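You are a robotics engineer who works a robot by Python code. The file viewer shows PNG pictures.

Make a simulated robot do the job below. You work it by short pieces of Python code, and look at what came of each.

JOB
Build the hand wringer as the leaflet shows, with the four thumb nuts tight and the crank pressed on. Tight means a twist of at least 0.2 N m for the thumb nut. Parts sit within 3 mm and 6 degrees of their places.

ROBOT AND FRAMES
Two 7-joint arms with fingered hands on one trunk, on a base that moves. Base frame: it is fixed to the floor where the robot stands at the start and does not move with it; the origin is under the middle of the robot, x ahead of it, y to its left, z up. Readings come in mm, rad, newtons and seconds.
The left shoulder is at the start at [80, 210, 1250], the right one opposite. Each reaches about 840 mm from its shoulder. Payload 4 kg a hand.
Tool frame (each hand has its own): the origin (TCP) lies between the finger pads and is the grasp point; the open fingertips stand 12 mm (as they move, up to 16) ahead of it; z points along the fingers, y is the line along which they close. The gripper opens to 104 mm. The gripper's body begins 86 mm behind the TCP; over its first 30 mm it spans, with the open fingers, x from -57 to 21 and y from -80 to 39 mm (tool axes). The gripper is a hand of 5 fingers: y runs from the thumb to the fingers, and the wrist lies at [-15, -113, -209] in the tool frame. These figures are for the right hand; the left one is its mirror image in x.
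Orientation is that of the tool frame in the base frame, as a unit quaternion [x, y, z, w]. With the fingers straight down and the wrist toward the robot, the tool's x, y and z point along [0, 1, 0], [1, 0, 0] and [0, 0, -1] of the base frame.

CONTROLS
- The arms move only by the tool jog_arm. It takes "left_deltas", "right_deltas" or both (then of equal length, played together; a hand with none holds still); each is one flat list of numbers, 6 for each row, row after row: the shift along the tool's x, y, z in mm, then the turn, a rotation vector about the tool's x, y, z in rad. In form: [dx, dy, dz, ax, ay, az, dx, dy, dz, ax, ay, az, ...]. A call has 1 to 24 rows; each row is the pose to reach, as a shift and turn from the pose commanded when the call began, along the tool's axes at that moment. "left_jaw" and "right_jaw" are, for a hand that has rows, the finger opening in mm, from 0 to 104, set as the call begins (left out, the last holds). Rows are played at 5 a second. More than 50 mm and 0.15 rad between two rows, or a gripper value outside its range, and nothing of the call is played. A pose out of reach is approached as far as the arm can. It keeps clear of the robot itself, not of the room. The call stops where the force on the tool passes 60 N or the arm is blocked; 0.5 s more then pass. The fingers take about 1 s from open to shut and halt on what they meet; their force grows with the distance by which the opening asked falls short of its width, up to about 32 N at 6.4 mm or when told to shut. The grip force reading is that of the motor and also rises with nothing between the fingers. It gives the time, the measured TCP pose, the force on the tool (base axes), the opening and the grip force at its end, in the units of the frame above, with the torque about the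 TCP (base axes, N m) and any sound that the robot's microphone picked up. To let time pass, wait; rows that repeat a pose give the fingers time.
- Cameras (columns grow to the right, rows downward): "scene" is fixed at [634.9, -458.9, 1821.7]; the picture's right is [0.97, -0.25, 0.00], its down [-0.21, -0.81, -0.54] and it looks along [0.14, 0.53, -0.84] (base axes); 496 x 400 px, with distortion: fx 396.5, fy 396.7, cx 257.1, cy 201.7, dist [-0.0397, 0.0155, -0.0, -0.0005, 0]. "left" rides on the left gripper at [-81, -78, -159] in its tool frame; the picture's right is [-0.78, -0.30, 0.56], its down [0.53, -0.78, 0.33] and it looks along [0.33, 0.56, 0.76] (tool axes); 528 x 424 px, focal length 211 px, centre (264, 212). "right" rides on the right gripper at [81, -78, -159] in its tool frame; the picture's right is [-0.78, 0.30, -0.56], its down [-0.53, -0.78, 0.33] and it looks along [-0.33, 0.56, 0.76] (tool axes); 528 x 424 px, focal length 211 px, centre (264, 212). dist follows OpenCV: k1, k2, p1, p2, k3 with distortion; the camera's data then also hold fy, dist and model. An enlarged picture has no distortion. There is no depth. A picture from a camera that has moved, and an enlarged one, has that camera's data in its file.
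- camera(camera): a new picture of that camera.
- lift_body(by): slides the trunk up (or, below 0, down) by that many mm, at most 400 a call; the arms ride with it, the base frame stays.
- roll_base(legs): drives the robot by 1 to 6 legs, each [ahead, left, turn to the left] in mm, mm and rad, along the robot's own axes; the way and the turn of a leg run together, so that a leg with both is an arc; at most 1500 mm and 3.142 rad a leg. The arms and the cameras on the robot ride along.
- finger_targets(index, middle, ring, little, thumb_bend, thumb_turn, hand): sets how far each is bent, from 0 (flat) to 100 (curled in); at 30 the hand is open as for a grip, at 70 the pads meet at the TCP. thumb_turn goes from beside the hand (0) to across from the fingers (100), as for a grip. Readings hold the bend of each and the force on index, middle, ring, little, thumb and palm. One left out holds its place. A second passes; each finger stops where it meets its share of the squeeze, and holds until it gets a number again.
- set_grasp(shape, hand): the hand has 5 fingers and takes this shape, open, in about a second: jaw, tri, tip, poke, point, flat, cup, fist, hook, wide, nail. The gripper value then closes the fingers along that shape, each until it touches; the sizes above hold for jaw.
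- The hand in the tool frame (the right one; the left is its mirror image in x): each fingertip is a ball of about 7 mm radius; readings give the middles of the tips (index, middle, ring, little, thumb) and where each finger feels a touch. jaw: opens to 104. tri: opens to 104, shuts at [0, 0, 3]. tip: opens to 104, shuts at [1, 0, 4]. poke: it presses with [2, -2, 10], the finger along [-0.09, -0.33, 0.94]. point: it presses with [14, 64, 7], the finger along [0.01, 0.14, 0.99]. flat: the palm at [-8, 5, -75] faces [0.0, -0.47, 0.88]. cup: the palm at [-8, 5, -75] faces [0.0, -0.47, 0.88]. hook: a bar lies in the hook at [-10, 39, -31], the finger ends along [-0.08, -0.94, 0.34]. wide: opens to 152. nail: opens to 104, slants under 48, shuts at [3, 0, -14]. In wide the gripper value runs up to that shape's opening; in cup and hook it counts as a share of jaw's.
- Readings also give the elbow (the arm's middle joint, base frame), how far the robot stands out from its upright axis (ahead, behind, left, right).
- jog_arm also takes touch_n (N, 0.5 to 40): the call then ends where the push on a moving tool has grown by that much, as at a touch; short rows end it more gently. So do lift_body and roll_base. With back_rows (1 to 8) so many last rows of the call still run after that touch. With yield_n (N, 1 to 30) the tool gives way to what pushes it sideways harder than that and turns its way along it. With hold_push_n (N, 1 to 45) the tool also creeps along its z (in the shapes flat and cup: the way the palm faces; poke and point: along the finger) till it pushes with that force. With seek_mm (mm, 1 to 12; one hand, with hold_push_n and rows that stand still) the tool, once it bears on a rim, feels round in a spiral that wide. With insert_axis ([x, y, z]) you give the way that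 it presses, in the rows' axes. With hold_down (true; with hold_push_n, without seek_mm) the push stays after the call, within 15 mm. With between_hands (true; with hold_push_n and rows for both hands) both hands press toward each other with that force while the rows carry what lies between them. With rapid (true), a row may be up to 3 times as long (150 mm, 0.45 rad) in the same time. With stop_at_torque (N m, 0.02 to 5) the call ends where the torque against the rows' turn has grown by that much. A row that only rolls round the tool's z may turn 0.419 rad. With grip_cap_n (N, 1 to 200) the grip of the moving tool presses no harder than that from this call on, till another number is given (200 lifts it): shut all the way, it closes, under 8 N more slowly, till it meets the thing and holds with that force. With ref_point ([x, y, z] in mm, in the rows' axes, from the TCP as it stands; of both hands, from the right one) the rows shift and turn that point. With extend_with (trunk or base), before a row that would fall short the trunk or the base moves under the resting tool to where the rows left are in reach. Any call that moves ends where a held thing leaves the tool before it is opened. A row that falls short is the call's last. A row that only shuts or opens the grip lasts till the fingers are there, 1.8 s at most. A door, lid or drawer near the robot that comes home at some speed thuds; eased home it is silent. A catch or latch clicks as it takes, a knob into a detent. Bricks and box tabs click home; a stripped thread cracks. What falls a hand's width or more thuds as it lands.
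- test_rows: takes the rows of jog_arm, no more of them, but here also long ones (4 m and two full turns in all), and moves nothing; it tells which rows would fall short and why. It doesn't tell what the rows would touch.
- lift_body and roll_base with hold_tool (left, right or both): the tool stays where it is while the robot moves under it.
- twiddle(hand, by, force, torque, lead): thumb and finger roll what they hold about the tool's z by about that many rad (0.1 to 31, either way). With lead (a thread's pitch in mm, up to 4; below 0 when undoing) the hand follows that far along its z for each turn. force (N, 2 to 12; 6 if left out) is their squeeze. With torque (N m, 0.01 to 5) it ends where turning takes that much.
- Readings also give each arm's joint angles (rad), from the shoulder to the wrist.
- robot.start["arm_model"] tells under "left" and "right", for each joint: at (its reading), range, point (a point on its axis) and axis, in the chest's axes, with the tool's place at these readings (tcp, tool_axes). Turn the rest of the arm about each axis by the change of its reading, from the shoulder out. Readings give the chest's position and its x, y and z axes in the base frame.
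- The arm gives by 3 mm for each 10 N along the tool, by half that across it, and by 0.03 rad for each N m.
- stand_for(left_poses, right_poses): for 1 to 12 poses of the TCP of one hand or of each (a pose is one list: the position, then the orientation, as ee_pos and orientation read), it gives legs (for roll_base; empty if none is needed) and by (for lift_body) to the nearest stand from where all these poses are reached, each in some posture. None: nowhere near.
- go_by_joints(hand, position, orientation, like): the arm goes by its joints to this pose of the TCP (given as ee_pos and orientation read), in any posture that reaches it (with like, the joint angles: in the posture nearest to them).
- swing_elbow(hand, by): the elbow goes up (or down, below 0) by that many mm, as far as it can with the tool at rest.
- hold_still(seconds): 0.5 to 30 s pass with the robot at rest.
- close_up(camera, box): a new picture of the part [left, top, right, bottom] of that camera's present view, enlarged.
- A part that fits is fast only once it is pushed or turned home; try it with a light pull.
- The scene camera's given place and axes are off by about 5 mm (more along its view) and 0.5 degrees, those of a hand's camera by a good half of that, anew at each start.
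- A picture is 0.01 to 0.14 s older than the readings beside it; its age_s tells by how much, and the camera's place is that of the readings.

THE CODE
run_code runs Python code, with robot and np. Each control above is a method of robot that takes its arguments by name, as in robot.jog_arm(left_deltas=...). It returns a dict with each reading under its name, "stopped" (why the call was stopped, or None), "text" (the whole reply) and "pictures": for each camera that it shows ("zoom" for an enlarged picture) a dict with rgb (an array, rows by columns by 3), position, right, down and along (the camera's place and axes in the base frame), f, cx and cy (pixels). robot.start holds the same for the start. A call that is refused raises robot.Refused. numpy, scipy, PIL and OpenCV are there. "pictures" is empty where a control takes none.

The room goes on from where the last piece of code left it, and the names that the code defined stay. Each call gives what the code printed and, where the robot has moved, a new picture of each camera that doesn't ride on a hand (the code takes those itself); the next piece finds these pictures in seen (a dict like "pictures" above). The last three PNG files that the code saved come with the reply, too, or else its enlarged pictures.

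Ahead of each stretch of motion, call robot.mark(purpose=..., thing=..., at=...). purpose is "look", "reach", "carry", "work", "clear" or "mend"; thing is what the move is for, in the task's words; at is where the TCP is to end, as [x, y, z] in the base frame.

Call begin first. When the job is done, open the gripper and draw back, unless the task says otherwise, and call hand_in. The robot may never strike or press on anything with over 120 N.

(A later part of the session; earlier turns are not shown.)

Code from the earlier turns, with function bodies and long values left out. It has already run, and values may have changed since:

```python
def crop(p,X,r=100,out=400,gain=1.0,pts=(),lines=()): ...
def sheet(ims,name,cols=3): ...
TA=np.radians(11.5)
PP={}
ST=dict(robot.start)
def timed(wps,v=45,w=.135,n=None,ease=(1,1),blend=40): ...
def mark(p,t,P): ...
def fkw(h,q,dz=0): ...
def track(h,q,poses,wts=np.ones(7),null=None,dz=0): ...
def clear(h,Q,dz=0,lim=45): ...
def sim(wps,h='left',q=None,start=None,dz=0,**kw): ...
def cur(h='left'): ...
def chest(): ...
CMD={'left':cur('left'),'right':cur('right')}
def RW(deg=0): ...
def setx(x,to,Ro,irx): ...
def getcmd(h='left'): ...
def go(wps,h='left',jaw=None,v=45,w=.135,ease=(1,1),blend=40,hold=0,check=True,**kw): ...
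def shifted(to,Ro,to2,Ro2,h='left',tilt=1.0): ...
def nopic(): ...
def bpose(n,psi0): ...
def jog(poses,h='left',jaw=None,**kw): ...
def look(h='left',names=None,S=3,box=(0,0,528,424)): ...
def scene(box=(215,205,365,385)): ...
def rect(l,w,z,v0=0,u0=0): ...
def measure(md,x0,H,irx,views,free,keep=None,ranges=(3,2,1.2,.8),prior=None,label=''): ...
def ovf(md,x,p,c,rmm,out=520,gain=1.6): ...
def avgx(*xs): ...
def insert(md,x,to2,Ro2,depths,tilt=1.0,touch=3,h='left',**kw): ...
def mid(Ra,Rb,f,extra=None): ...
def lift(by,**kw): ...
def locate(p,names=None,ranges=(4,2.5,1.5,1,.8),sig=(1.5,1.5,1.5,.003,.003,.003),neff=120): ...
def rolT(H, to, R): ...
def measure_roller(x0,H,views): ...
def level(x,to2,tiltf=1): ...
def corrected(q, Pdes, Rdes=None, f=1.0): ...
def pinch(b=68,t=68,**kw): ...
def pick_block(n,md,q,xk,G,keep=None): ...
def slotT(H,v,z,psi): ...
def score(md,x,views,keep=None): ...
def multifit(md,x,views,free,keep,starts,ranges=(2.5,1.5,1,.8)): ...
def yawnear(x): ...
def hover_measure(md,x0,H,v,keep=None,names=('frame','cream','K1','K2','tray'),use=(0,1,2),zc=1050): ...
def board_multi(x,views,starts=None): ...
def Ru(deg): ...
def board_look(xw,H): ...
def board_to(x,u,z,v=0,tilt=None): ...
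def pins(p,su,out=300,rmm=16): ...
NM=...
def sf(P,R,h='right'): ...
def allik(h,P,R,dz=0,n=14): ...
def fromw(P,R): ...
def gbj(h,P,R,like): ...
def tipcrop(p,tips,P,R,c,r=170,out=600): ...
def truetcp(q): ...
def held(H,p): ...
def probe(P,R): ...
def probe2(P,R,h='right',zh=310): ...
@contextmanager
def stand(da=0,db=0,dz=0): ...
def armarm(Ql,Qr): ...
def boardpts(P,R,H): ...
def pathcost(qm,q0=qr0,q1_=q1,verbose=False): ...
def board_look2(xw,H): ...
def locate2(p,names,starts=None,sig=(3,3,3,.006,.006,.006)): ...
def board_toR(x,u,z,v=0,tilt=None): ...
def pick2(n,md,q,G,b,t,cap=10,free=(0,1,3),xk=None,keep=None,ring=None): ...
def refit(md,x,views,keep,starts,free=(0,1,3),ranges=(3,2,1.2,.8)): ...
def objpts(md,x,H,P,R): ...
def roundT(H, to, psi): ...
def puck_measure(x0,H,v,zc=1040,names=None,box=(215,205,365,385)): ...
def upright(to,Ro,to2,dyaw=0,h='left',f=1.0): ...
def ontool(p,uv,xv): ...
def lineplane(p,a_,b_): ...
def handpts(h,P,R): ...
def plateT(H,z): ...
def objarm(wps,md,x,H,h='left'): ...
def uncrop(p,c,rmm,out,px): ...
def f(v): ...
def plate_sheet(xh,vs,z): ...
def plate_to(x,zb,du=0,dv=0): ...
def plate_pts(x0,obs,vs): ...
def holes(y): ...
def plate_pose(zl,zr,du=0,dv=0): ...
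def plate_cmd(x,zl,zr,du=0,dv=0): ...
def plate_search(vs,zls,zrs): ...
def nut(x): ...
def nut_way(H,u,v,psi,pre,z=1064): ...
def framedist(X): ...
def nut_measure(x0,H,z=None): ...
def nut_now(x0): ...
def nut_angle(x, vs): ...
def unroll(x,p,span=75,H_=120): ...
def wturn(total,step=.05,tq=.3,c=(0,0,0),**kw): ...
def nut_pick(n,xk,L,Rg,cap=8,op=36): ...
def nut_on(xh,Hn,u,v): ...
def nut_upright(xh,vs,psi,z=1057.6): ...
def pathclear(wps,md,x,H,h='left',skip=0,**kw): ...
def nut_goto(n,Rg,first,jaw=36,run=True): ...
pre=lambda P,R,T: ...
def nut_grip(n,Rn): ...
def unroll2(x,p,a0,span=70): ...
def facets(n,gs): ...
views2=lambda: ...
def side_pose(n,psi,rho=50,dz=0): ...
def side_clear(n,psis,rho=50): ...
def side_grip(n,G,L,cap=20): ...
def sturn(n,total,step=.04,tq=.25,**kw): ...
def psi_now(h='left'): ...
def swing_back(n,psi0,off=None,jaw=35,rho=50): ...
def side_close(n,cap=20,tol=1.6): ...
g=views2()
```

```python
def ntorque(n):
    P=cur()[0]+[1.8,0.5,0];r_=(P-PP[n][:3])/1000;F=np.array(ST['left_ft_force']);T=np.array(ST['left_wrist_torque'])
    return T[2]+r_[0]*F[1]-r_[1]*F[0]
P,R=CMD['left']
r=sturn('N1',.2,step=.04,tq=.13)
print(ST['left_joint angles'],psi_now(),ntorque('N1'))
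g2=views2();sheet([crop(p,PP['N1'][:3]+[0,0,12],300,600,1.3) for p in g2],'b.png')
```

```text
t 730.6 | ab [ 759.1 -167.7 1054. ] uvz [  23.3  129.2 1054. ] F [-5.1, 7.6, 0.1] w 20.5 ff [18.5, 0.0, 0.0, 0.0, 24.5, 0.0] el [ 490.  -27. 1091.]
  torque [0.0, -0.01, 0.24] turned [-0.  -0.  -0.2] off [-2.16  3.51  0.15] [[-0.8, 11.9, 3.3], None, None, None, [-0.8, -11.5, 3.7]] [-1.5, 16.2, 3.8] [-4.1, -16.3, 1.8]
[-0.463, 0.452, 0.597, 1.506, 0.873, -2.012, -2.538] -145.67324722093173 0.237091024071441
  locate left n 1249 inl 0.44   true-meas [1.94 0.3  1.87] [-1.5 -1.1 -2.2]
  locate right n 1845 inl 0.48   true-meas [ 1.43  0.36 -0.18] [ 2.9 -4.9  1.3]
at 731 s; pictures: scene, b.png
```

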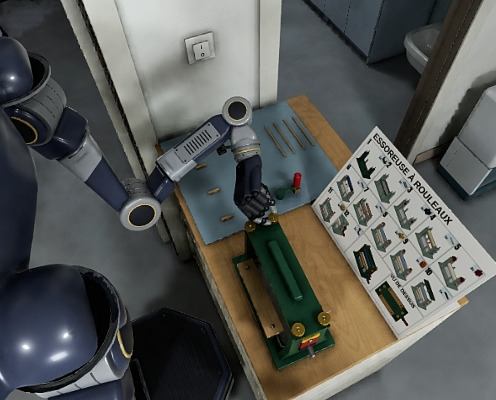

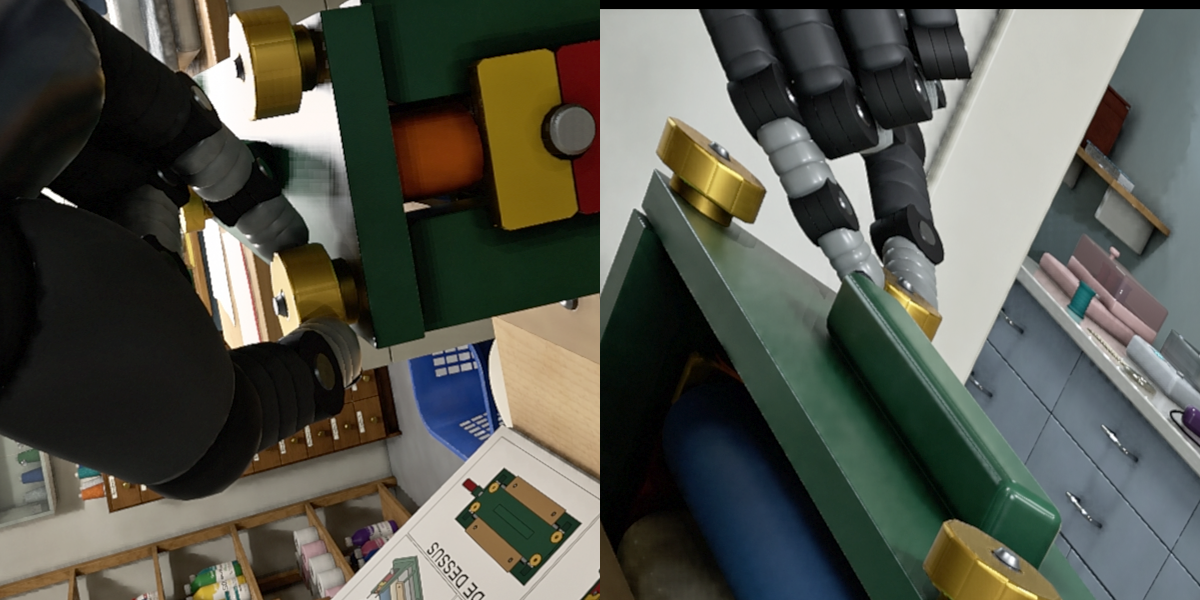

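```python
r=sturn('N1',.16,step=.04,tq=.09)
print(ST['left_joint angles'],psi_now(),ntorque('N1'))
g3=views2();facets('N1',[g,g2,g3]);sheet([crop(p,PP['N1'][:3]+[0,0,12],300,600,1.3) for p in g3],'b.png')
```

```text
t 731.7 | ab [ 758.2 -166.2 1054. ] uvz [  22.3  130.7 1054. ] F [-8.2, 12.1, -0.3] w 21.4 ff [16.9, 0.0, 0.0, 0.1, 21.9, 0.1] el [ 519.   14. 1095.]
  torque [0.03, 0.03, 0.14] turned [-0.    0.01 -0.16] off [-3.7   4.52  0.15] [[-0.7, 10.1, 3.8], None, None, None, [-0.2, -11.8, 4.3]] [-1.8, 13.8, 3.0] [-1.9, -15.8, 2.3]
[-0.138, 0.496, 0.152, 1.372, 1.052, -2.019, -2.557] -154.84057194302488 0.13188849122334032
  locate left n 1372 inl 0.42   true-meas [1.66 1.   1.24] [-1.2 -4.5 -2.9]
  locate right n 1843 inl 0.47   true-meas [ 1.15  0.41 -0.65] [ 1.8 -5.1  1.5]
at 732 s; pictures: scene, a.png, b.png
```

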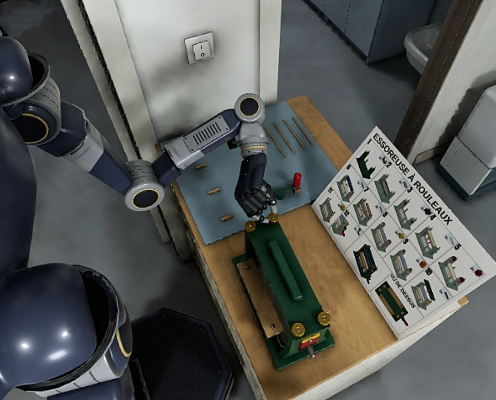

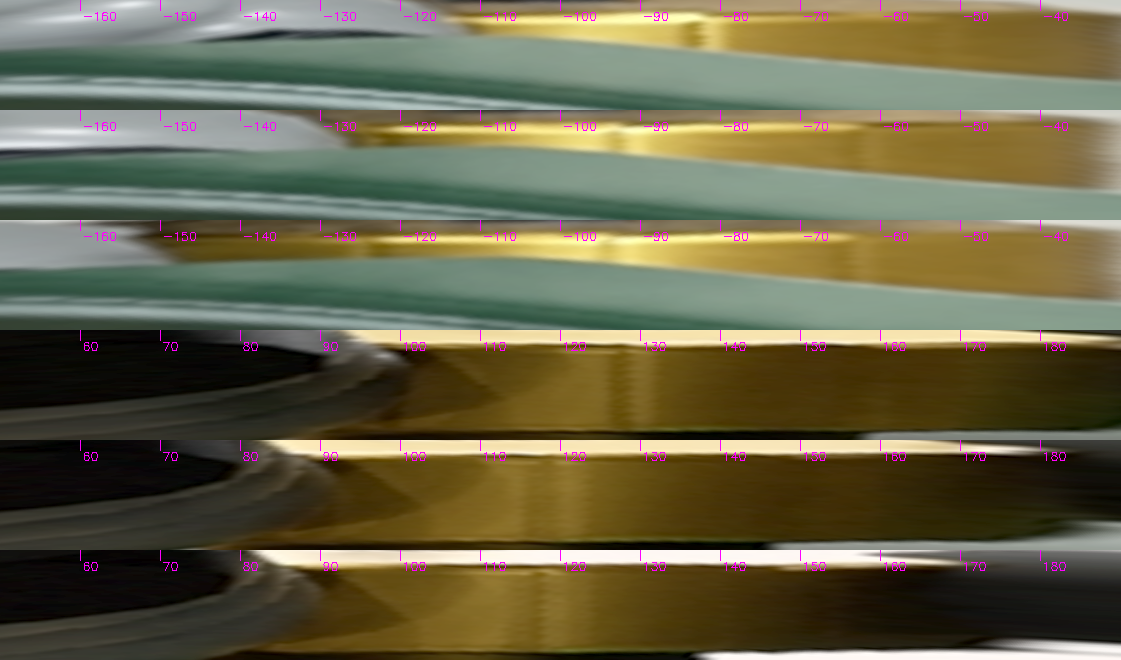

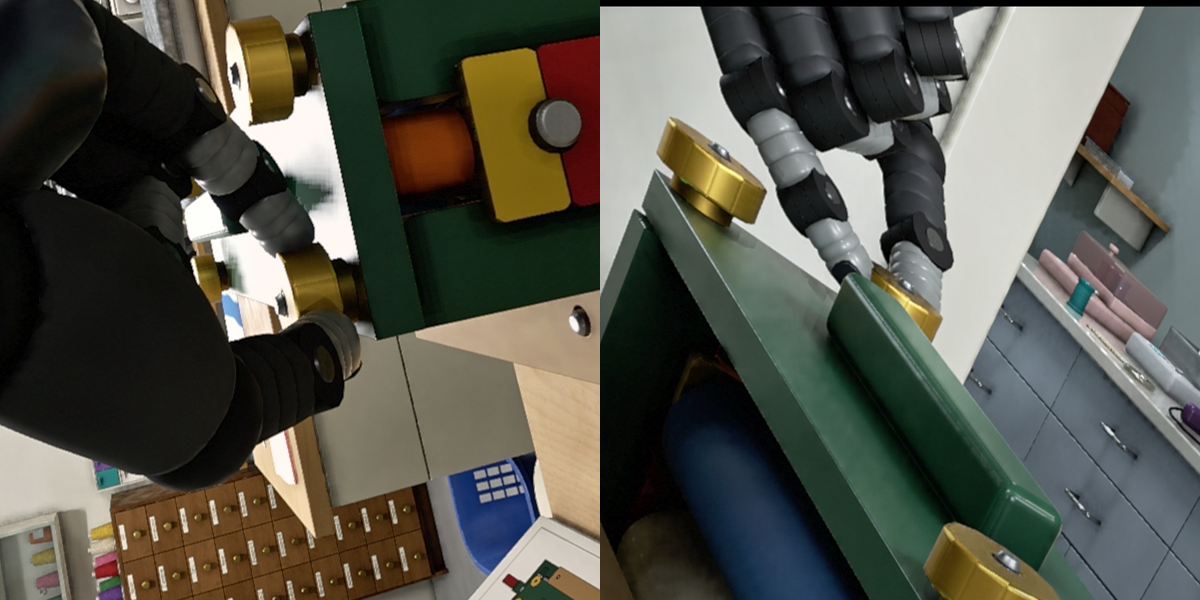

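```python
q=ST['left_joint angles']
ps=[side_pose('N1',p) for p in np.arange(-155,-89,5)]
Q=track('left',q,ps);print(np.round(Q[-1],2));clear('left',Q)
for n,pss in (('N3',np.arange(-90,-165,-10)),('N3',np.arange(-90,-15,10)),('N2',np.arange(-90,-175,-10)),('N2',np.arange(-90,-15,10))):
    print(n);P0=side_pose('N1',-90);P1=side_pose(n,-90)
    Q1=track('left',Q[-1],[(P0[0]+(P1[0]-P0[0])*s,P1[1]) for s in np.linspace(0,1,12)])
    Q2=track('left',Q1[-1],[side_pose(n,p) for p in pss])
    for p,qq in zip(pss,Q2): print('  ',p,np.round(qq,2),round(np.linalg.norm(fkw('left',qq)[0]-side_pose(n,p)[0]),1))
    side_clear(n,pss)
```

```text
[-0.46 -0.05  0.06  2.01  0.41 -0.99 -1.51]
  left clear: {} mg -0.01(j6,row 0) end 0.55 el [ 362.   51. 1064.]
N3
   -90 [-0.5  -0.24 -0.    2.16  0.32 -0.91 -1.42] 0.0
   -100 [-0.5  -0.2   0.15  2.13  0.63 -1.05 -1.73] 0.0
   -110 [-0.47 -0.13  0.25  2.07  0.83 -1.25 -1.95] 0.0
   -120 [-0.44 -0.03  0.33  1.99  0.95 -1.46 -2.12] 0.0
   -130 [-0.41  0.09  0.37  1.89  1.02 -1.67 -2.25] 0.0
   -140 [-0.37  0.2   0.38  1.78  1.04 -1.86 -2.36] 0.0
   -150 [-0.01  0.29 -0.03  1.65  1.14 -1.93 -2.42] 0.0
   -160 [ 0.27  0.42 -0.44  1.52  1.31 -1.94 -2.47] 0.0
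   -90 {'upright': 20, 'stud': 13, 'plate': 3} cam 156
   -100 {'upright': 20, 'stud': 13, 'plate': 3} cam 156
   -110 {'upright': 20, 'stud': 13, 'plate': 3} cam 156
   -120 {'upright': 19, 'stud': 12, 'plate': 3} cam 155
   -130 {'upright': 18, 'stud': 12, 'plate': 4} cam 155
   -140 {'upright': 17, 'stud': 12, 'plate': 3, 'N1': 22} cam 156
   -150 {'upright': 16, 'stud': 12, 'plate': 2, 'N1': 18} cam 156
   -160 {'upright': 16, 'stud': 12, 'plate': 2, 'N1': 14} cam 156
N3
   -90 [-0.5  -0.24 -0.    2.16  0.32 -0.91 -1.42] 0.0
   -80 [-0.49 -0.24 -0.16  2.16 -0.07 -0.87 -1.05] 0.0
   -70 [-0.48 -0.2  -0.32  2.13 -0.43 -0.94 -0.69] 0.0
   -60 [-0.48 -0.12 -0.45  2.06 -0.68 -1.1  -0.4 ] 0.0
   -50 [-0.51 -0.01 -0.54  1.98 -0.83 -1.3  -0.18] 0.0
   -40 [-0.56  0.12 -0.58  1.87 -0.9  -1.51 -0.01] 0.0
   -30 [-0.61  0.24 -0.59  1.76 -0.92 -1.7   0.12] 0.0
   -20 [-0.66  0.35 -0.57  1.63 -0.91 -1.86  0.24] 0.0
   -90 {'upright': 20, 'stud': 13, 'plate': 3} cam 156
   -80 {'upright': 20, 'stud': 13, 'plate': 3} cam 156
   -70 {'upright': 19, 'stud': 13, 'plate': 3} cam 156
   -60 {'upright': 18, 'stud': 12, 'plate': 3} cam 156
   -50 {'upright': 17, 'stud': 12, 'plate': 3} cam 152
   -40 {'upright': 17, 'stud': 12, 'plate': 3, 'N1': 19} cam 139
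   -30 {'upright': 16, 'stud': 12, 'plate': 3, 'N1': 16} cam 121
   -20 {'upright': 17, 'stud': 12, 'plate': 3, 'N1': 13} cam 99
N2
   -90 [-0.94  0.39 -0.29  1.54 -0.37 -0.97 -0.54] 0.0
   -100 [-0.84  0.35 -0.3   1.59 -0.11 -0.9  -0.84] 0.0
   -110 [-0.73  0.34 -0.32  1.61  0.19 -0.88 -1.16] 0.0
   -120 [-0.63  0.36 -0.33  1.59  0.48 -0.93 -1.47] 0.0
   -130 [-0.55  0.4  -0.34  1.53  0.73 -1.02 -1.73] 0.0
   -140 [-0.49  0.47 -0.34  1.44  0.93 -1.14 -1.94] 0.0
   -150 [-0.46  0.55 -0.34  1.32  1.08 -1.27 -2.12] 0.0
   -160 [-0.44  0.65 -0.35  1.18  1.2  -1.4  -2.29] 0.0
   -170 [-0.45  0.76 -0.36  1.    1.28 -1.53 -2.45] 0.0
   -90 {'upright': 20, 'stud': 13, 'plate': 2} cam 151
   -100 {'upright': 20, 'stud': 13, 'plate': 2} cam 137
   -110 {'upright': 20, 'stud': 13, 'plate': 2} cam 119
   -120 {'upright': 19, 'stud': 12, 'plate': 2} cam 96
   -130 {'upright': 18, 'stud': 12, 'plate': 2} cam 72
   -140 {'upright': 17, 'stud': 12, 'plate': 2, 'N4': 22} cam 47
   -150 {'upright': 16, 'stud': 12, 'plate': 2, 'N4': 18} cam 28
   -160 {'upright': 16, 'stud': 12, 'plate': 2, 'N4': 14} cam 8
   -170 {'upright': 16, 'stud': 13, 'plate': 2, 'N4': 12} cam 4
N2
   -90 [-0.94  0.39 -0.29  1.54 -0.37 -0.97 -0.54] 0.0
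   -80 [-1.03  0.45 -0.28  1.46 -0.57 -1.09 -0.3 ] 0.0
   -70 [-1.11  0.53 -0.27  1.34 -0.71 -1.22 -0.1 ] 0.0
   -60 [-1.17  0.63 -0.25  1.2  -0.8  -1.34  0.07] 0.0
   -50 [-1.23  0.73 -0.23  1.03 -0.86 -1.46  0.22] 0.0
   -40 [-1.27  0.86 -0.2   0.82 -0.89 -1.55  0.38] 0.0
   -30 [-1.3   1.01 -0.16  0.55 -0.91 -1.62  0.55] 0.0
   -20 [-1.33  1.25 -0.12  0.07 -0.9  -1.62  0.8 ] 0.0
   -90 {'upright': 20, 'stud': 13, 'plate': 2} cam 151
   -80 {'upright': 20, 'stud': 13, 'plate': 2} cam 156
   -70 {'upright': 19, 'stud': 12, 'plate': 2} cam 156
   -60 {'upright': 18, 'stud': 12, 'plate': 3} cam 156
   -50 {'upright': 17, 'stud': 12, 'plate': 3} cam 156
   -40 {'upright': 17, 'stud': 12, 'plate': 3, 'N4': 19} cam 156
   -30 {'upright': 16, 'stud': 12, 'plate': 3, 'N4': 16} cam 155
   -20 {'upright': 17, 'stud': 12, 'plate': 3, 'N4': 13} cam 154
at 732 s; pictures: none, as the robot has not moved
```

```python
mark('work','thumb nut',side_pose('N1',-115)[0])
r=swing_back('N1',-115,off=(-0.3,-1.9,-0.8),jaw=33)
print(ST['left_joint angles'])
def side_close(n,cap=20,tol=1.5,fwd=.8):
    L=look(names=NM,S=4);Pt,Rt=truetcp(L);t=np.array(ST['left_fingertips']);m=Pt+Rt@((t[0]+t[4])/2)
    f=Rt[:,2].copy();f[2]=0;f/=np.linalg.norm(f);d=np.r_[PP[n][:2],1052]+fwd*f-m;print(' centre error fwd,y,up',round(d@f,2),round(d@Rt[:,1],2),round(d[2],2))
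    P,R=CMD['left']
    if np.linalg.norm(d)>tol: jog([(P+d*.8,R),(P+d*.8,R)]);P,R=CMD['left']
    off=P-side_pose(n,psi_now())[0];print(' off',off)
    r=jog([(P,R)],jaw=0,grip_cap_n=cap);print(ST['left_fingertips'][0],ST['left_fingertips'][4],ST['left_touch'],ST['left_wrist_torque'])
    return off
offN1=side_close('N1',cap=22)
g4=views2();sheet([crop(p,PP['N1'][:3]+[0,0,12],300,600,1.3) for p in g4],'b.png')
```

```text
t 735.4 | ab [ 760.5 -174.  1052.9] uvz [  25.1  123.  1052.9] F [0.3, 1.5, 0.3] w 34.0 ff [0.0, 0.1, 0.0, 0.0, 0.0, 0.0] el [ 402.   27. 1065.]
[-0.251, 0.099, 0.131, 1.857, 0.894, -1.395, -2.082]
  locate left n 1687 inl 0.47   true-meas [1.31 1.   0.48] [ 0.1 -5.8 -3.7]
 centre error fwd,y,up -0.93 -1.67 0.78
t 735.8 | ab [ 760.1 -171.8 1054.4] uvz [  24.6  125.2 1054.4] F [-0.2, 0.1, -0.2] w 34.0 ff [0.0, 0.0, 0.0, 0.1, 0.0, 0.0] el [ 402.   27. 1065.]
 off [-0.68 -0.42 -0.17]
t 737.9 | ab [ 760.1 -171.9 1054.4] uvz [  24.6  125.1 1054.4] F [0.0, -1.9, -0.1] w 19.6 ff [20.4, 0.0, 0.1, 0.0, 19.2, 0.0] el [ 401.   29. 1065.]
[0.4, 16.9, 3.7] [0.0, -17.7, 2.4] [[0.4, 11.6, 4.0], None, None, None, [0.4, -12.9, 1.3]] [0.01, 0.02, -0.01]
  locate left n 1678 inl 0.48   true-meas [ 1.84  0.87 -0.5 ] [ 1.6 -4.6 -2. ]
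  locate right n 1836 inl 0.47   true-meas [ 0.74 -0.45 -0.88] [ 1.4 -5.3  0.5]
at 738 s; pictures: scene, b.png
```

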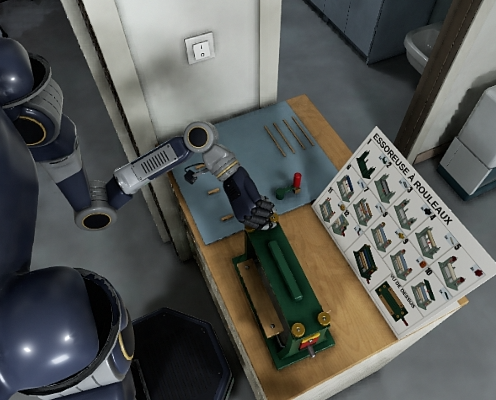

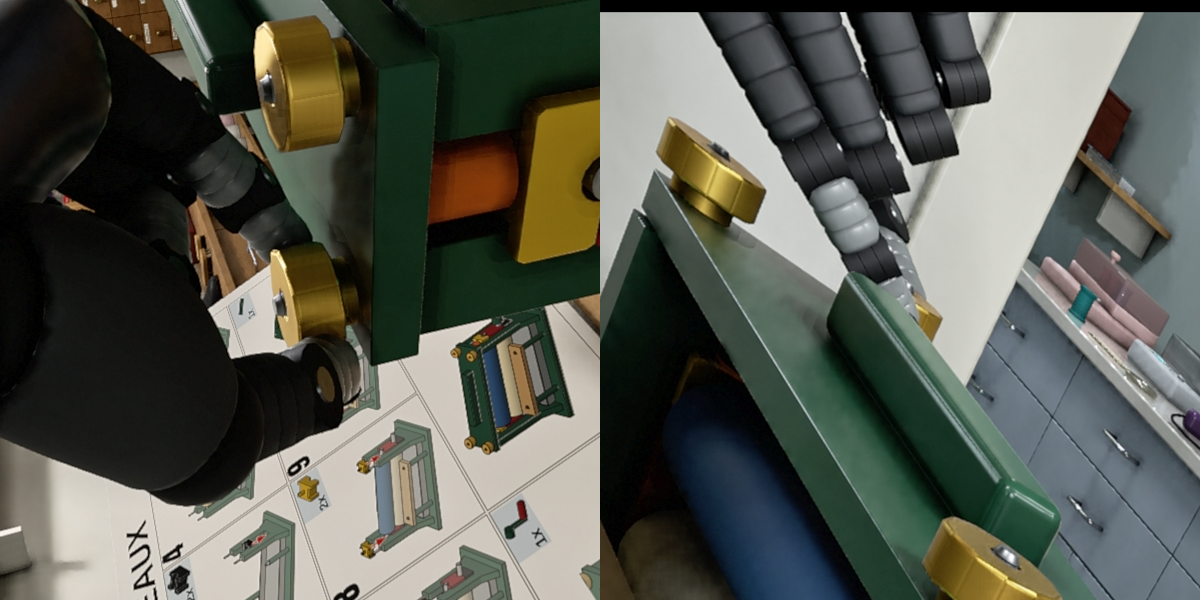

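```python
mark('work','thumb nut',side_pose('N1',-135)[0])
r=sturn('N1',.36,step=.04,tq=.27)
print(ST['left_joint angles'],psi_now(),ntorque('N1'))
g5=views2();facets('N1',[g4,g5]);sheet([crop(p,PP['N1'][:3]+[0,0,12],300,600,1.3) for p in g5],'b.png')
```

```text
t 741.2 | ab [ 760.8 -171.2 1052. ] uvz [  25.2  125.8 1052. ] F [1.6, 0.6, -1.4] w 18.9 ff [21.5, 0.1, 0.1, 0.0, 22.9, 0.0] el [ 459.   22. 1072.]
  torque [0.11, -0.04, 0.21] turned [-0.   -0.   -0.35] off [ 0.23 -0.41 -2.25] [[-0.5, 14.1, 4.1], None, None, None, [-2.1, -12.5, 2.7]] [0.2, 16.7, 4.5] [-2.2, -16.4, 2.7]
[-0.155, 0.302, 0.147, 1.634, 1.037, -1.751, -2.34] -135.62648062470961 0.20715079704555367
  locate left n 1438 inl 0.45   true-meas [2.28 1.49 2.63] [ 1.6 -2.3 -3.2]
  locate right n 1856 inl 0.47   true-meas [ 0.79 -0.56 -1.02] [ 1.5 -5.   0.3]
at 741 s; pictures: scene, a.png, b.png
```

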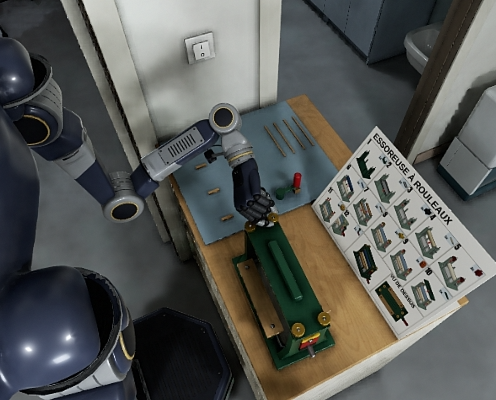

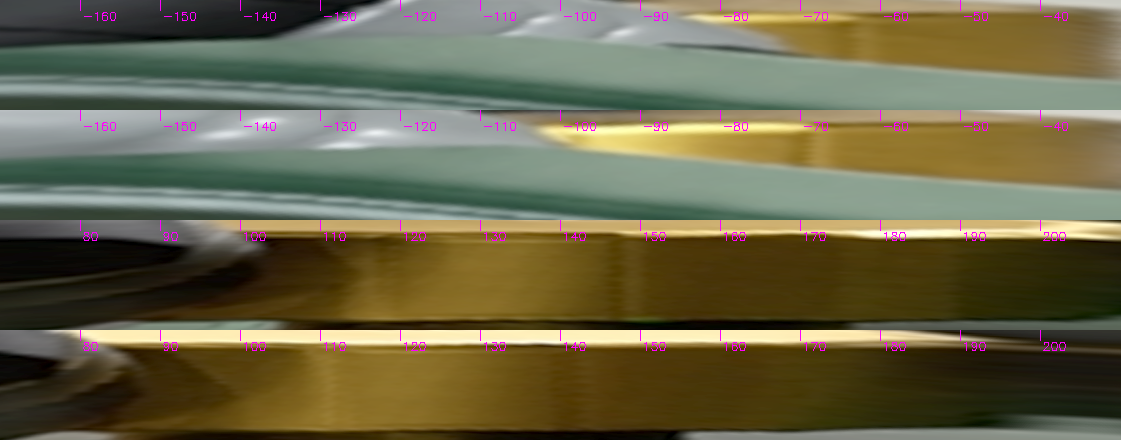

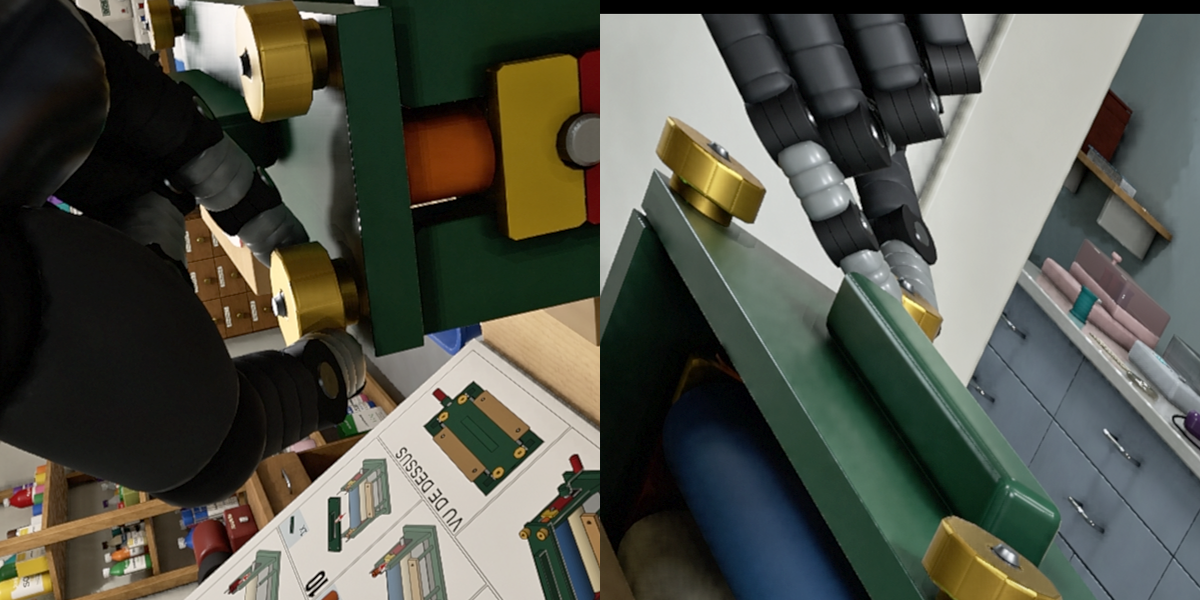

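```python
P,R=CMD['left']
r=jog([(P,R),(P,R)],jaw=0,grip_cap_n=29)
print(ST['left_fingertips'][0],ST['left_fingertips'][4],ST['left_touch'],ST['left_wrist_torque'],ntorque('N1'),cur()[0]-P)
print(r['text'][:1500])
```

```text
t 741.8 | ab [ 760.6 -171.3 1052.1] uvz [  25.   125.8 1052.1] F [2.3, 0.9, -0.6] w 18.6 ff [26.6, 0.0, 0.0, 0.0, 28.1, 0.0] el [ 459.   22. 1072.]
[0.2, 16.7, 4.5] [-2.2, -16.4, 2.7] [[0.8, 13.4, 2.2], None, None, None, [-0.7, -12.2, 3.7]] [0.05, -0.01, 0.22] 0.21591344071934968 [ 0.03 -0.51 -2.15]
clock: 741.8
left_ee_pos: [778.0, -17.6, 1053.4]
left_orientation: [0.869, -0.258, 0.401, 0.135]
left_ft_force: [2.3, 0.9, -0.6]
left_mean force: [1.88, 0.6, -1.76]
left_wrist_torque: [0.05, -0.01, 0.22]
left_grip_width: 18.6
left_gripper_force: 29.0
left_shape: tip
left_bend: [62.0, 100.0, 100.0, 100.0, 62.0, 100.0]
left_finger forces: [26.6, 0.0, 0.0, 0.0, 28.1, 0.0]
left_fingertips: [[0.2, 16.7, 4.5], [9.2, -1.5, -57.6], [24.6, -4.5, -65.4], [37.1, -5.0, -70.1], [-2.2, -16.4, 2.7]]
left_touch: [[0.8, 13.4, 2.2], -, -, -, [-0.7, -12.2, 3.7]]
left_joint angles: [-0.157, 0.302, 0.145, 1.634, 1.035, -1.749, -2.34]
left_elbow: [445.4, 113.5, 1071.5]
right_ee_pos: [806.9, -506.8, 1031.9]
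right_orientation: [0.279, 0.925, 0.249, 0.074]
right_ft_force: [-0.2, -1.0, -0.8]
right_mean force: [-0.28, 0.05, -0.01]
right_wrist_torque: [0.01, -0.02, -0.01]
right_grip_width: 47.6
right_gripper_force: 0.0
right_shape: fingers
right_bend: [52.0, 52.0, 48.0, 45.0, 51.0, 100.0]
right_finger forces: [0.0, 0.0, 0.0, 0.0, 0.0, 0.0]
right_fingertips: [[6.1, 30.6, 3.9], [-11.0, 30.5, 3.0], [-27.4, 35.3, 0.3], [-42.2, 42.7, -11.5], [0.2, -32.8, 3.1]]
right_joint angles: [1.763, 0.922, -1.307, 1.045, 2.063, -1.501, -1.677]
right_elbow: [444.1, -537.0, 1180.7]
left joints allow a turn about the tool's z of: [3.491, -1.92]
trunk travel left (down, up): [-742.0, 98.0]
robot x, y, heading: [342.1, -107.4, 0.201]
stands out: [471.0, 270.0, 282.0, 690.0]
chest position: [343.2, -112.0, 1366.3]
chest axes:
at 742 s; pictures: scene
```

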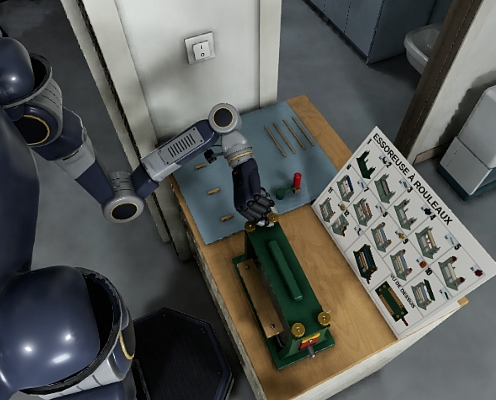

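```python
r=sturn('N1',.18,step=.03,tq=.12)
print(ST['left_joint angles'],psi_now(),ntorque('N1'))
g6=views2();facets('N1',[g4,g5,g6]);sheet([crop(p,PP['N1'][:3]+[0,0,12],300,600,1.3) for p in g6],'b.png')
```

```text
t 743.3 | ab [ 761.1 -171.  1052.2] uvz [  25.5  126.1 1052.2] F [1.6, 2.5, -4.8] w 18.1 ff [26.6, 0.1, 0.0, 0.1, 28.8, 0.0] el [ 490.   17. 1084.]
  torque [0.09, -0.04, 0.31] turned [ 0.    0.   -0.17] off [ 0.18 -0.48 -2.05] [[-0.3, 15.2, 2.4], None, None, None, [-0.7, -12.3, 3.2]] [0.2, 16.7, 4.5] [-2.2, -16.4, 2.7]
[-0.124, 0.408, 0.122, 1.496, 1.065, -1.892, -2.445] -145.93972093706446 0.30535776429022304
  locate left n 1252 inl 0.44   true-meas [2.17 1.22 2.49] [ 0.  -2.5 -3.3]
  locate right n 1854 inl 0.46   true-meas [ 0.66 -0.57 -0.85] [ 1.  -5.   0.5]
at 743 s; pictures: scene, a.png, b.png
```

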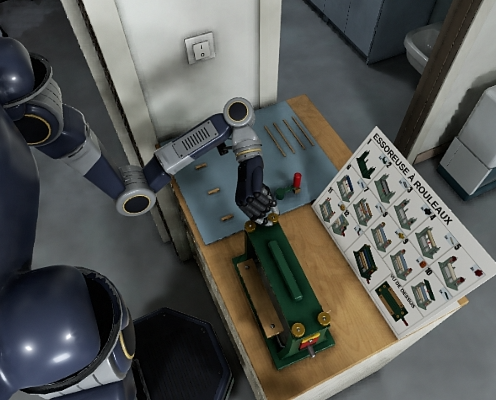

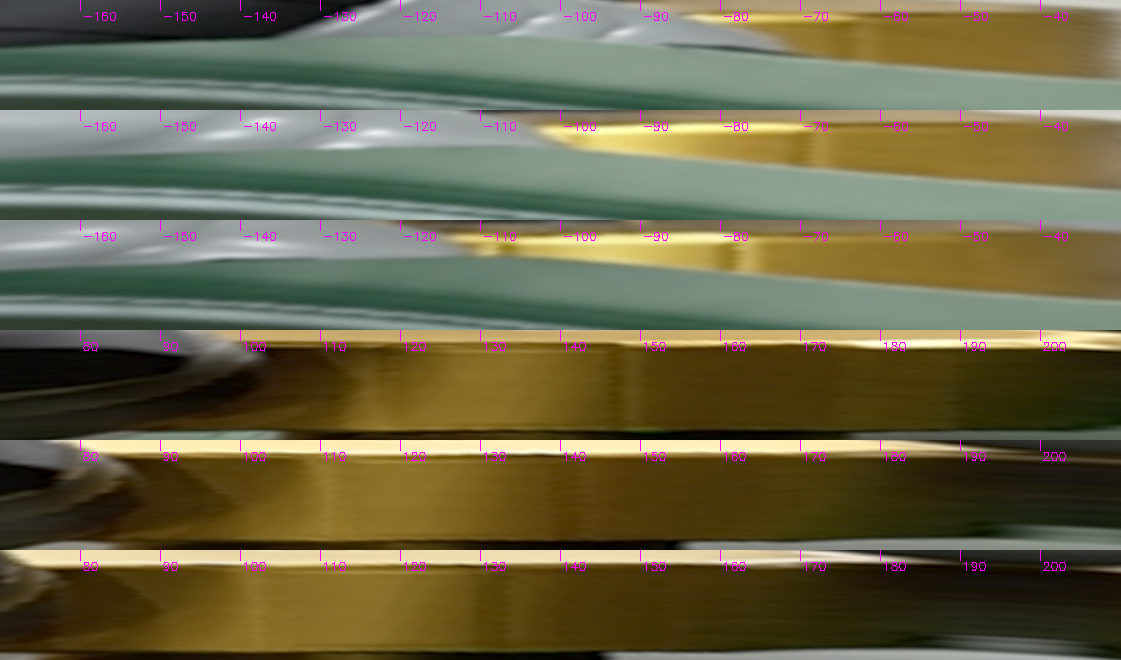

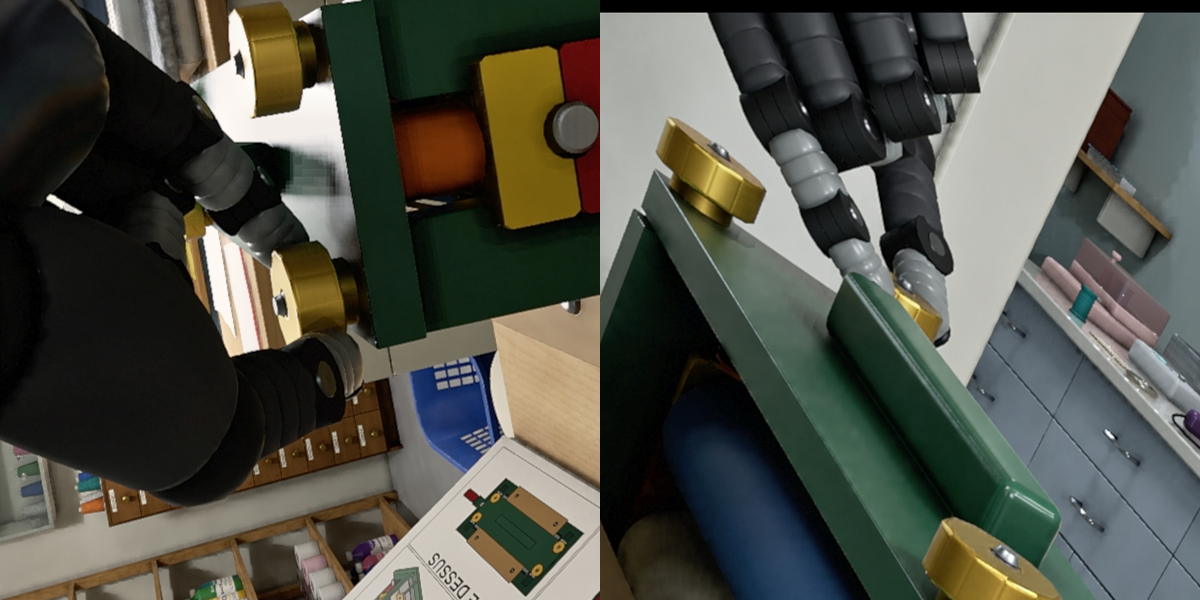

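```python
P,R=CMD['left'];G=side_pose('N3',-24)
up=np.array([0,0,1.])
wps=[(P+up*1,R,1),(P+up*24,R,10),((P+G[0])/2+up*30,mid(R,G[1],.45),30),(G[0]+up*20+[-.7,-.8,0],G[1])]
Q=sim(wps);print(np.round(Q[-1],2))
# fingertip clearance with the hand open at 35
def sideX(P,R): return np.array([[0,24,4],[-2,33,-10],[-4,41,-33],[0,-25,3],[0,-37,-19],[0,-44,-40],[0,-50,-58],[9,1,-34],[-15,30,-80]])@R.T+P
def sidepath(wps,start=None):
    out={}
    ps=timed([start or CMD['left']]+wps,v=4,w=.03)
    for j,(P_,R_) in enumerate(ps):
        d=framedist(sideX(P_,R_));d['cam']=min(framedist((P_+R_@[-81,-78,-159])[None]).values())-20
        for k,v in d.items():
            if v-8<out.get(k,(1e9,))[0]: out[k]=(round(v-8,1),round(j/len(ps),2))
    print({k:v for k,v in out.items() if v[0]<20});return out
o=sidepath(wps)
```

```text
left clear: {} mg 0.09(j6,row 0) end 0.19 el [ 457.  -11. 1072.]
[-0.76  0.31 -0.45  1.73 -0.96 -1.82  0.12]
{'upright': (17.6, 0.0), 'stud': (8.9, 0.0), 'plate': (4.2, 0.0), 'N3': (4.7, 0.0), 'N1': (3.6, 0.01)}
at 743 s; pictures: none, as the robot has not moved
```

```python
mark('reach','thumb nut',G[0])
ps=[(P,R)]+timed([(P,R)]+wps,v=20,w=.14)
print(len(ps))
assert len(ps)<=24
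r=jog(ps,jaw=35)
print(ST['left_joint angles'])
L=look(names=NM,S=4);Rr=look('right',NM,6,(0,0,264,212))
sheet([crop(p,PP['N3'][:3]+[0,0,12],300,600,1.3) for p in (L,Rr)],'b.png')
```

```text
20
t 748.9 | ab [ 706.5 -171.8 1075.9] uvz [ -29.   121.8 1075.9] F [-0.7, -0.5, -0.1] w 38.0 ff [0.1, 0.0, 0.1, 0.0, 0.1, 0.1] el [ 455.  -11. 1077.]
[-0.749, 0.312, -0.449, 1.73, -0.958, -1.815, 0.122]
  locate left n 809 inl 0.52   true-meas [-0.22  1.95 -0.04] [-1.1 -4.3 -2.1]
  locate right n 1854 inl 0.48   true-meas [ 0.93 -0.39 -1.09] [ 1.4 -5.5  0.7]
at 749 s; pictures: scene, b.png
```

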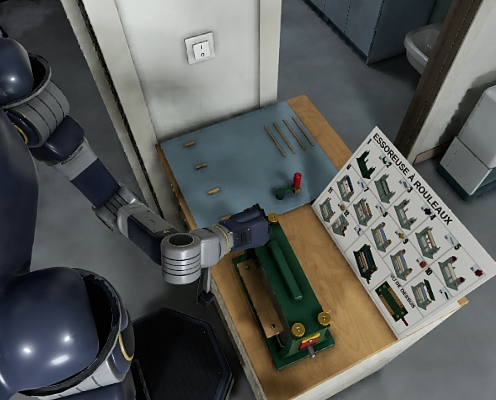

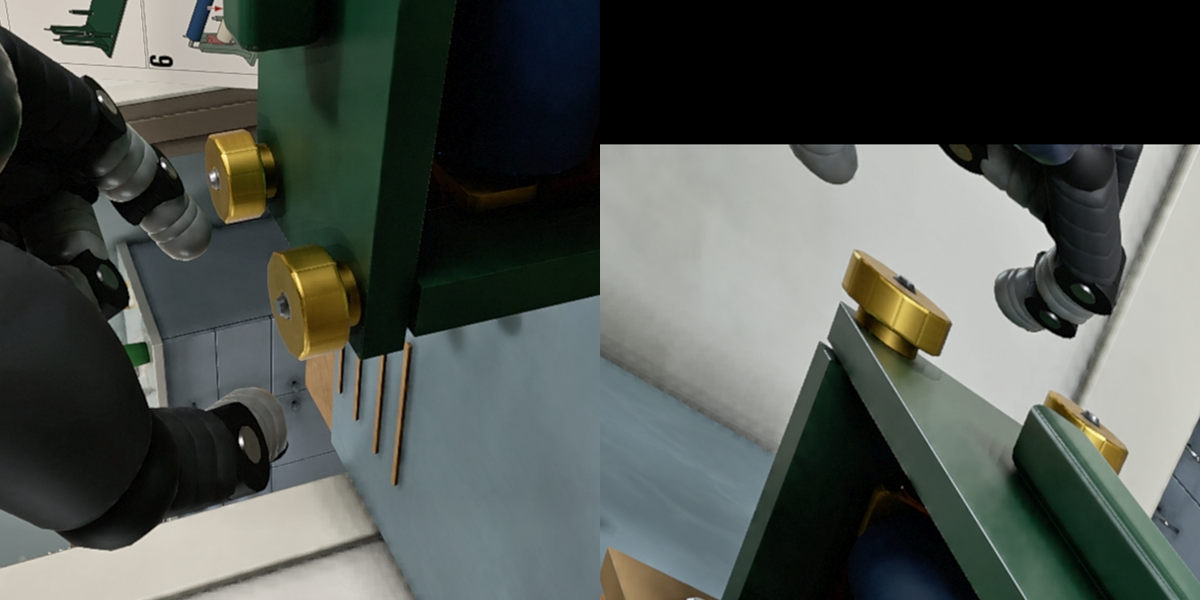

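```python
def side_down(n,psi,L,cap=22):
    G=side_pose(n,psi);f=G[1][:,2].copy();f[2]=0;f/=np.linalg.norm(f)
    Pg=corrected(L,G[0]+.5*f,f=.8)
    r=go([(Pg+[0,0,10],G[1],5),(Pg,G[1])],v=7,check=False,touch_n=3)
    if r['stopped']: return None
    return side_close(n,cap=cap,tol=1.8,fwd=.5)
mark('reach','thumb nut',G[0])
offN3=side_down('N3',-24,L)
g=views2();sheet([crop(p,PP['N3'][:3]+[0,0,12],300,600,1.3) for p in g],'b.png')
```

```text
t 750.7 | ab [ 706.3 -174.3 1053.6] uvz [ -29.   119.4 1053.6] F [0.5, 0.8, -0.1] w 38.0 ff [0.0, 0.0, 0.1, 0.0, 0.0, 0.0] el [ 447.   -5. 1076.]
   meas-cmd [ 0.97 -0.59  0.49] mrad [2.7 3.1 1.8]
  locate left n 887 inl 0.55   true-meas [0.43 3.14 0.55] [-1.6 -5.6 -3.1]
 centre error fwd,y,up 0.12 -0.2 0.43
 off [-0.45 -1.79 -1.22]
t 752.0 | ab [ 705.8 -173.7 1053.2] uvz [ -29.6  119.8 1053.2] F [0.6, -0.3, 0.3] w 24.2 ff [13.3, 0.0, 0.0, 0.1, 12.9, 0.0] el [ 446.   -4. 1071.]
[-0.2, 17.0, 3.2] [0.7, -18.3, 1.5] [[-0.5, 12.2, 4.1], None, None, None, [-0.1, -13.2, 2.9]] [0.03, 0.01, -0.02]
  locate left n 877 inl 0.56   true-meas [0.32 3.1  0.42] [-1.5 -4.8 -0.6]
  locate right n 1857 inl 0.48   true-meas [ 0.91 -0.41 -1.06] [ 1.4 -5.4  0.8]
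at 752 s; pictures: scene, b.png
```

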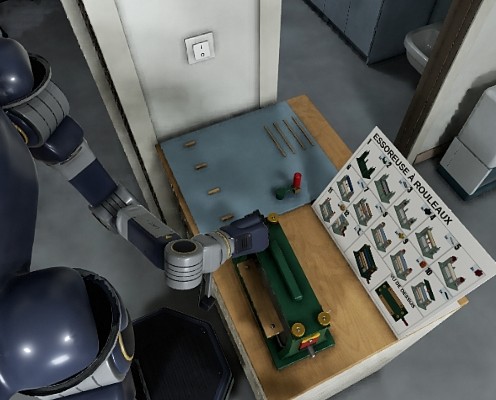

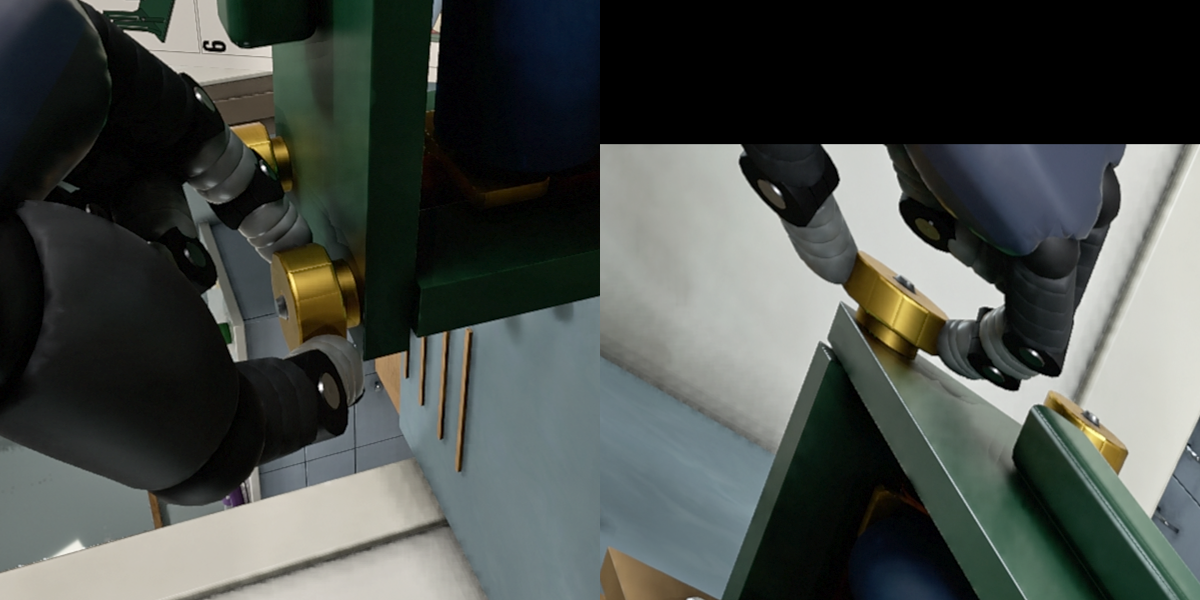

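```python
def stroke(n,psi1,off1=None,step=.09,tq=.17,**kw):
    P,R=CMD['left'];p0=psi_now();o0=P-side_pose(n,p0)[0];o1=o0 if off1 is None else np.array(off1,float)
    m=min(24,int(np.ceil(abs(np.radians(psi1-p0))/step))+1);u=np.ones(m);u[0]=.5;u[-1]=.5;u=np.cumsum(u);u/=u[-1]
    ps=[]
    for s_ in u:
        Pn,Rn=side_pose(n,p0+(psi1-p0)*s_);ps.append((Pn+o0+(o1-o0)*s_,Rn))
    r=jog(ps,stop_at_torque=tq,**kw)
    print('  psi',round(psi_now(),1),'torque',ST['left_wrist_torque'],'about nut',round(ntorque(n),3),'off',cur()[0]-CMD['left'][0],ST['left_fingertips'][0],ST['left_fingertips'][4],ST['left_joint angles']);return r
mark('work','thumb nut',side_pose('N3',-142)[0])
r=stroke('N3',-142,(-.5,-.7,-.4))
g=views2();sheet([crop(p,PP['N3'][:3]+[0,0,12],300,600,1.3) for p in g],'b.png')
```

```text
t 757.6 | ab [ 705.4 -168.2 1054.5] uvz [ -30.3  125.4 1054.5] F [-1.2, 1.8, 1.4] w 21.5 ff [20.7, 0.0, 0.0, 0.1, 21.1, 0.0] el [ 430.    7. 1070.]
  psi -142.0 torque [0.0, 0.02, 0.04] about nut 0.041 off [ 0.37 -0.52  0.48] [-2.5, 16.0, 2.7] [-0.8, -16.5, 1.7] [-0.394, 0.211, 0.422, 1.758, 1.038, -1.899, -2.395]
  locate left n 1602 inl 0.41   true-meas [1.16 1.11 0.78] [ 1.9 -3.4 -1.3]
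  locate right n 1843 inl 0.48   true-meas [ 0.67 -0.65 -0.97] [ 1.8 -6.   0.5]
at 758 s; pictures: scene, b.png
```

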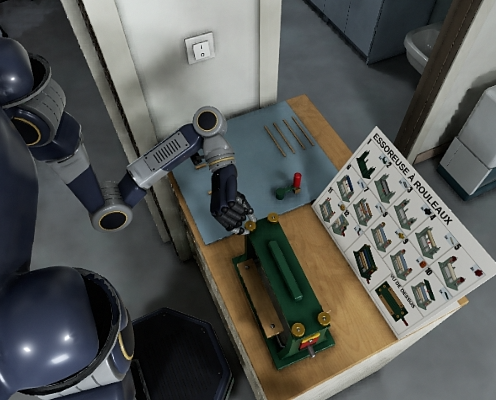

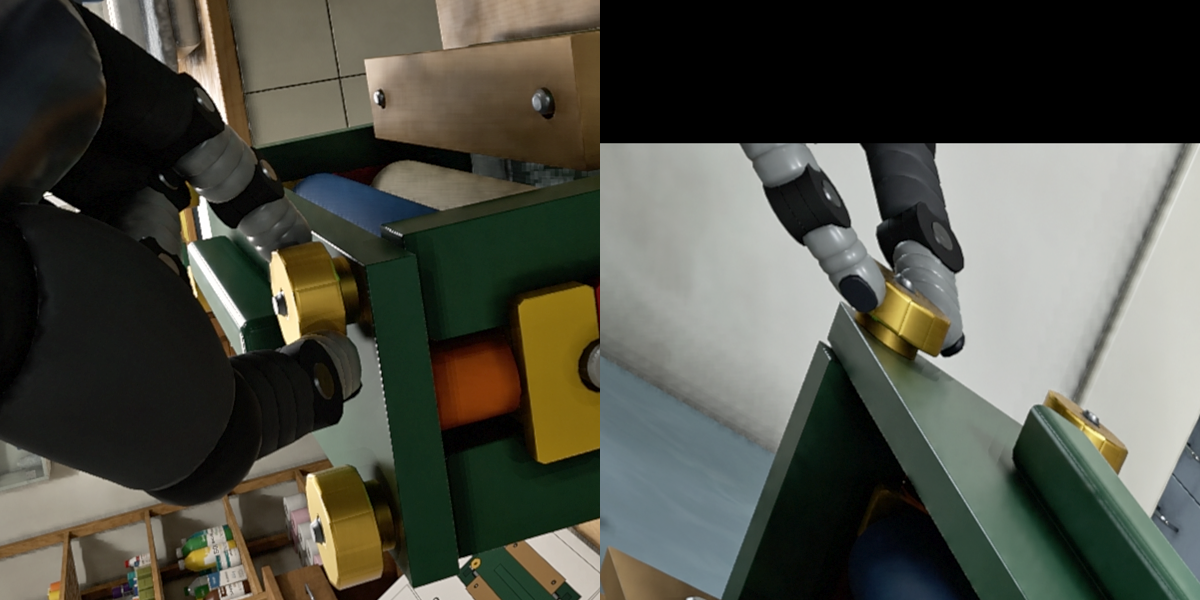

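```python
mark('work','thumb nut',side_pose('N3',-24)[0])
r=swing_back('N3',-24,off=offN3,jaw=34)
offN3=side_close('N3',cap=24,tol=1.8,fwd=.5)
if np.linalg.norm(ST['left_ft_force'])<5:
    mark('work','thumb nut',side_pose('N3',-142)[0])
    r=stroke('N3',-142,(-.5,-.7,-.4))
g=views2();sheet([crop(p,PP['N3'][:3]+[0,0,12],300,600,1.3) for p in g],'b.png')
```

```text
t 762.2 | ab [ 704.5 -173.6 1052.1] uvz [ -30.9  119.9 1052.1] F [0.2, -0.3, -0.1] w 36.2 ff [0.1, 0.1, 0.0, 0.0, 0.1, 0.0] el [ 445.   -5. 1074.]
  locate left n 894 inl 0.54   true-meas [1.37 1.33 1.51] [ 0.  -2.  -2.3]
 centre error fwd,y,up 1.37 0.47 0.82
 off [-0.45 -1.79 -1.22]
t 763.7 | ab [ 704.4 -173.3 1051.8] uvz [ -30.9  120.2 1051.8] F [0.0, 0.8, 0.0] w 18.8 ff [21.9, 0.1, 0.1, 0.0, 22.0, 0.0] el [ 445.   -5. 1074.]
[-1.1, 15.9, 4.0] [-0.3, -17.1, 2.6] [[-0.8, 12.0, 4.3], None, None, None, [0.0, -13.4, 3.1]] [-0.03, -0.01, 0.01]
t 771.7 | ab [ 701.5 -162.3 1053.9] uvz [ -34.6  131.  1053.9] F [-10.0, 8.1, 0.1] w 19.9 ff [6.8, 0.1, 0.0, 0.0, 9.2, 0.0] el [ 430.    9. 1071.]
  psi -142.0 torque [0.07, -0.01, 0.02] about nut 0.038 off [-4.63  4.49 -0.12] [0.4, 15.8, 3.9] [-4.7, -13.7, 1.5] [-0.396, 0.206, 0.431, 1.765, 1.037, -1.909, -2.398]
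  locate left n 1523 inl 0.40   true-meas [1.51 0.27 1.15] [-0.8 -5.8 -2.6]
  locate right n 1848 inl 0.48   true-meas [ 0.99 -1.33 -0.96] [ 1.1 -3.7  2.1]
at 772 s; pictures: scene, b.png
```

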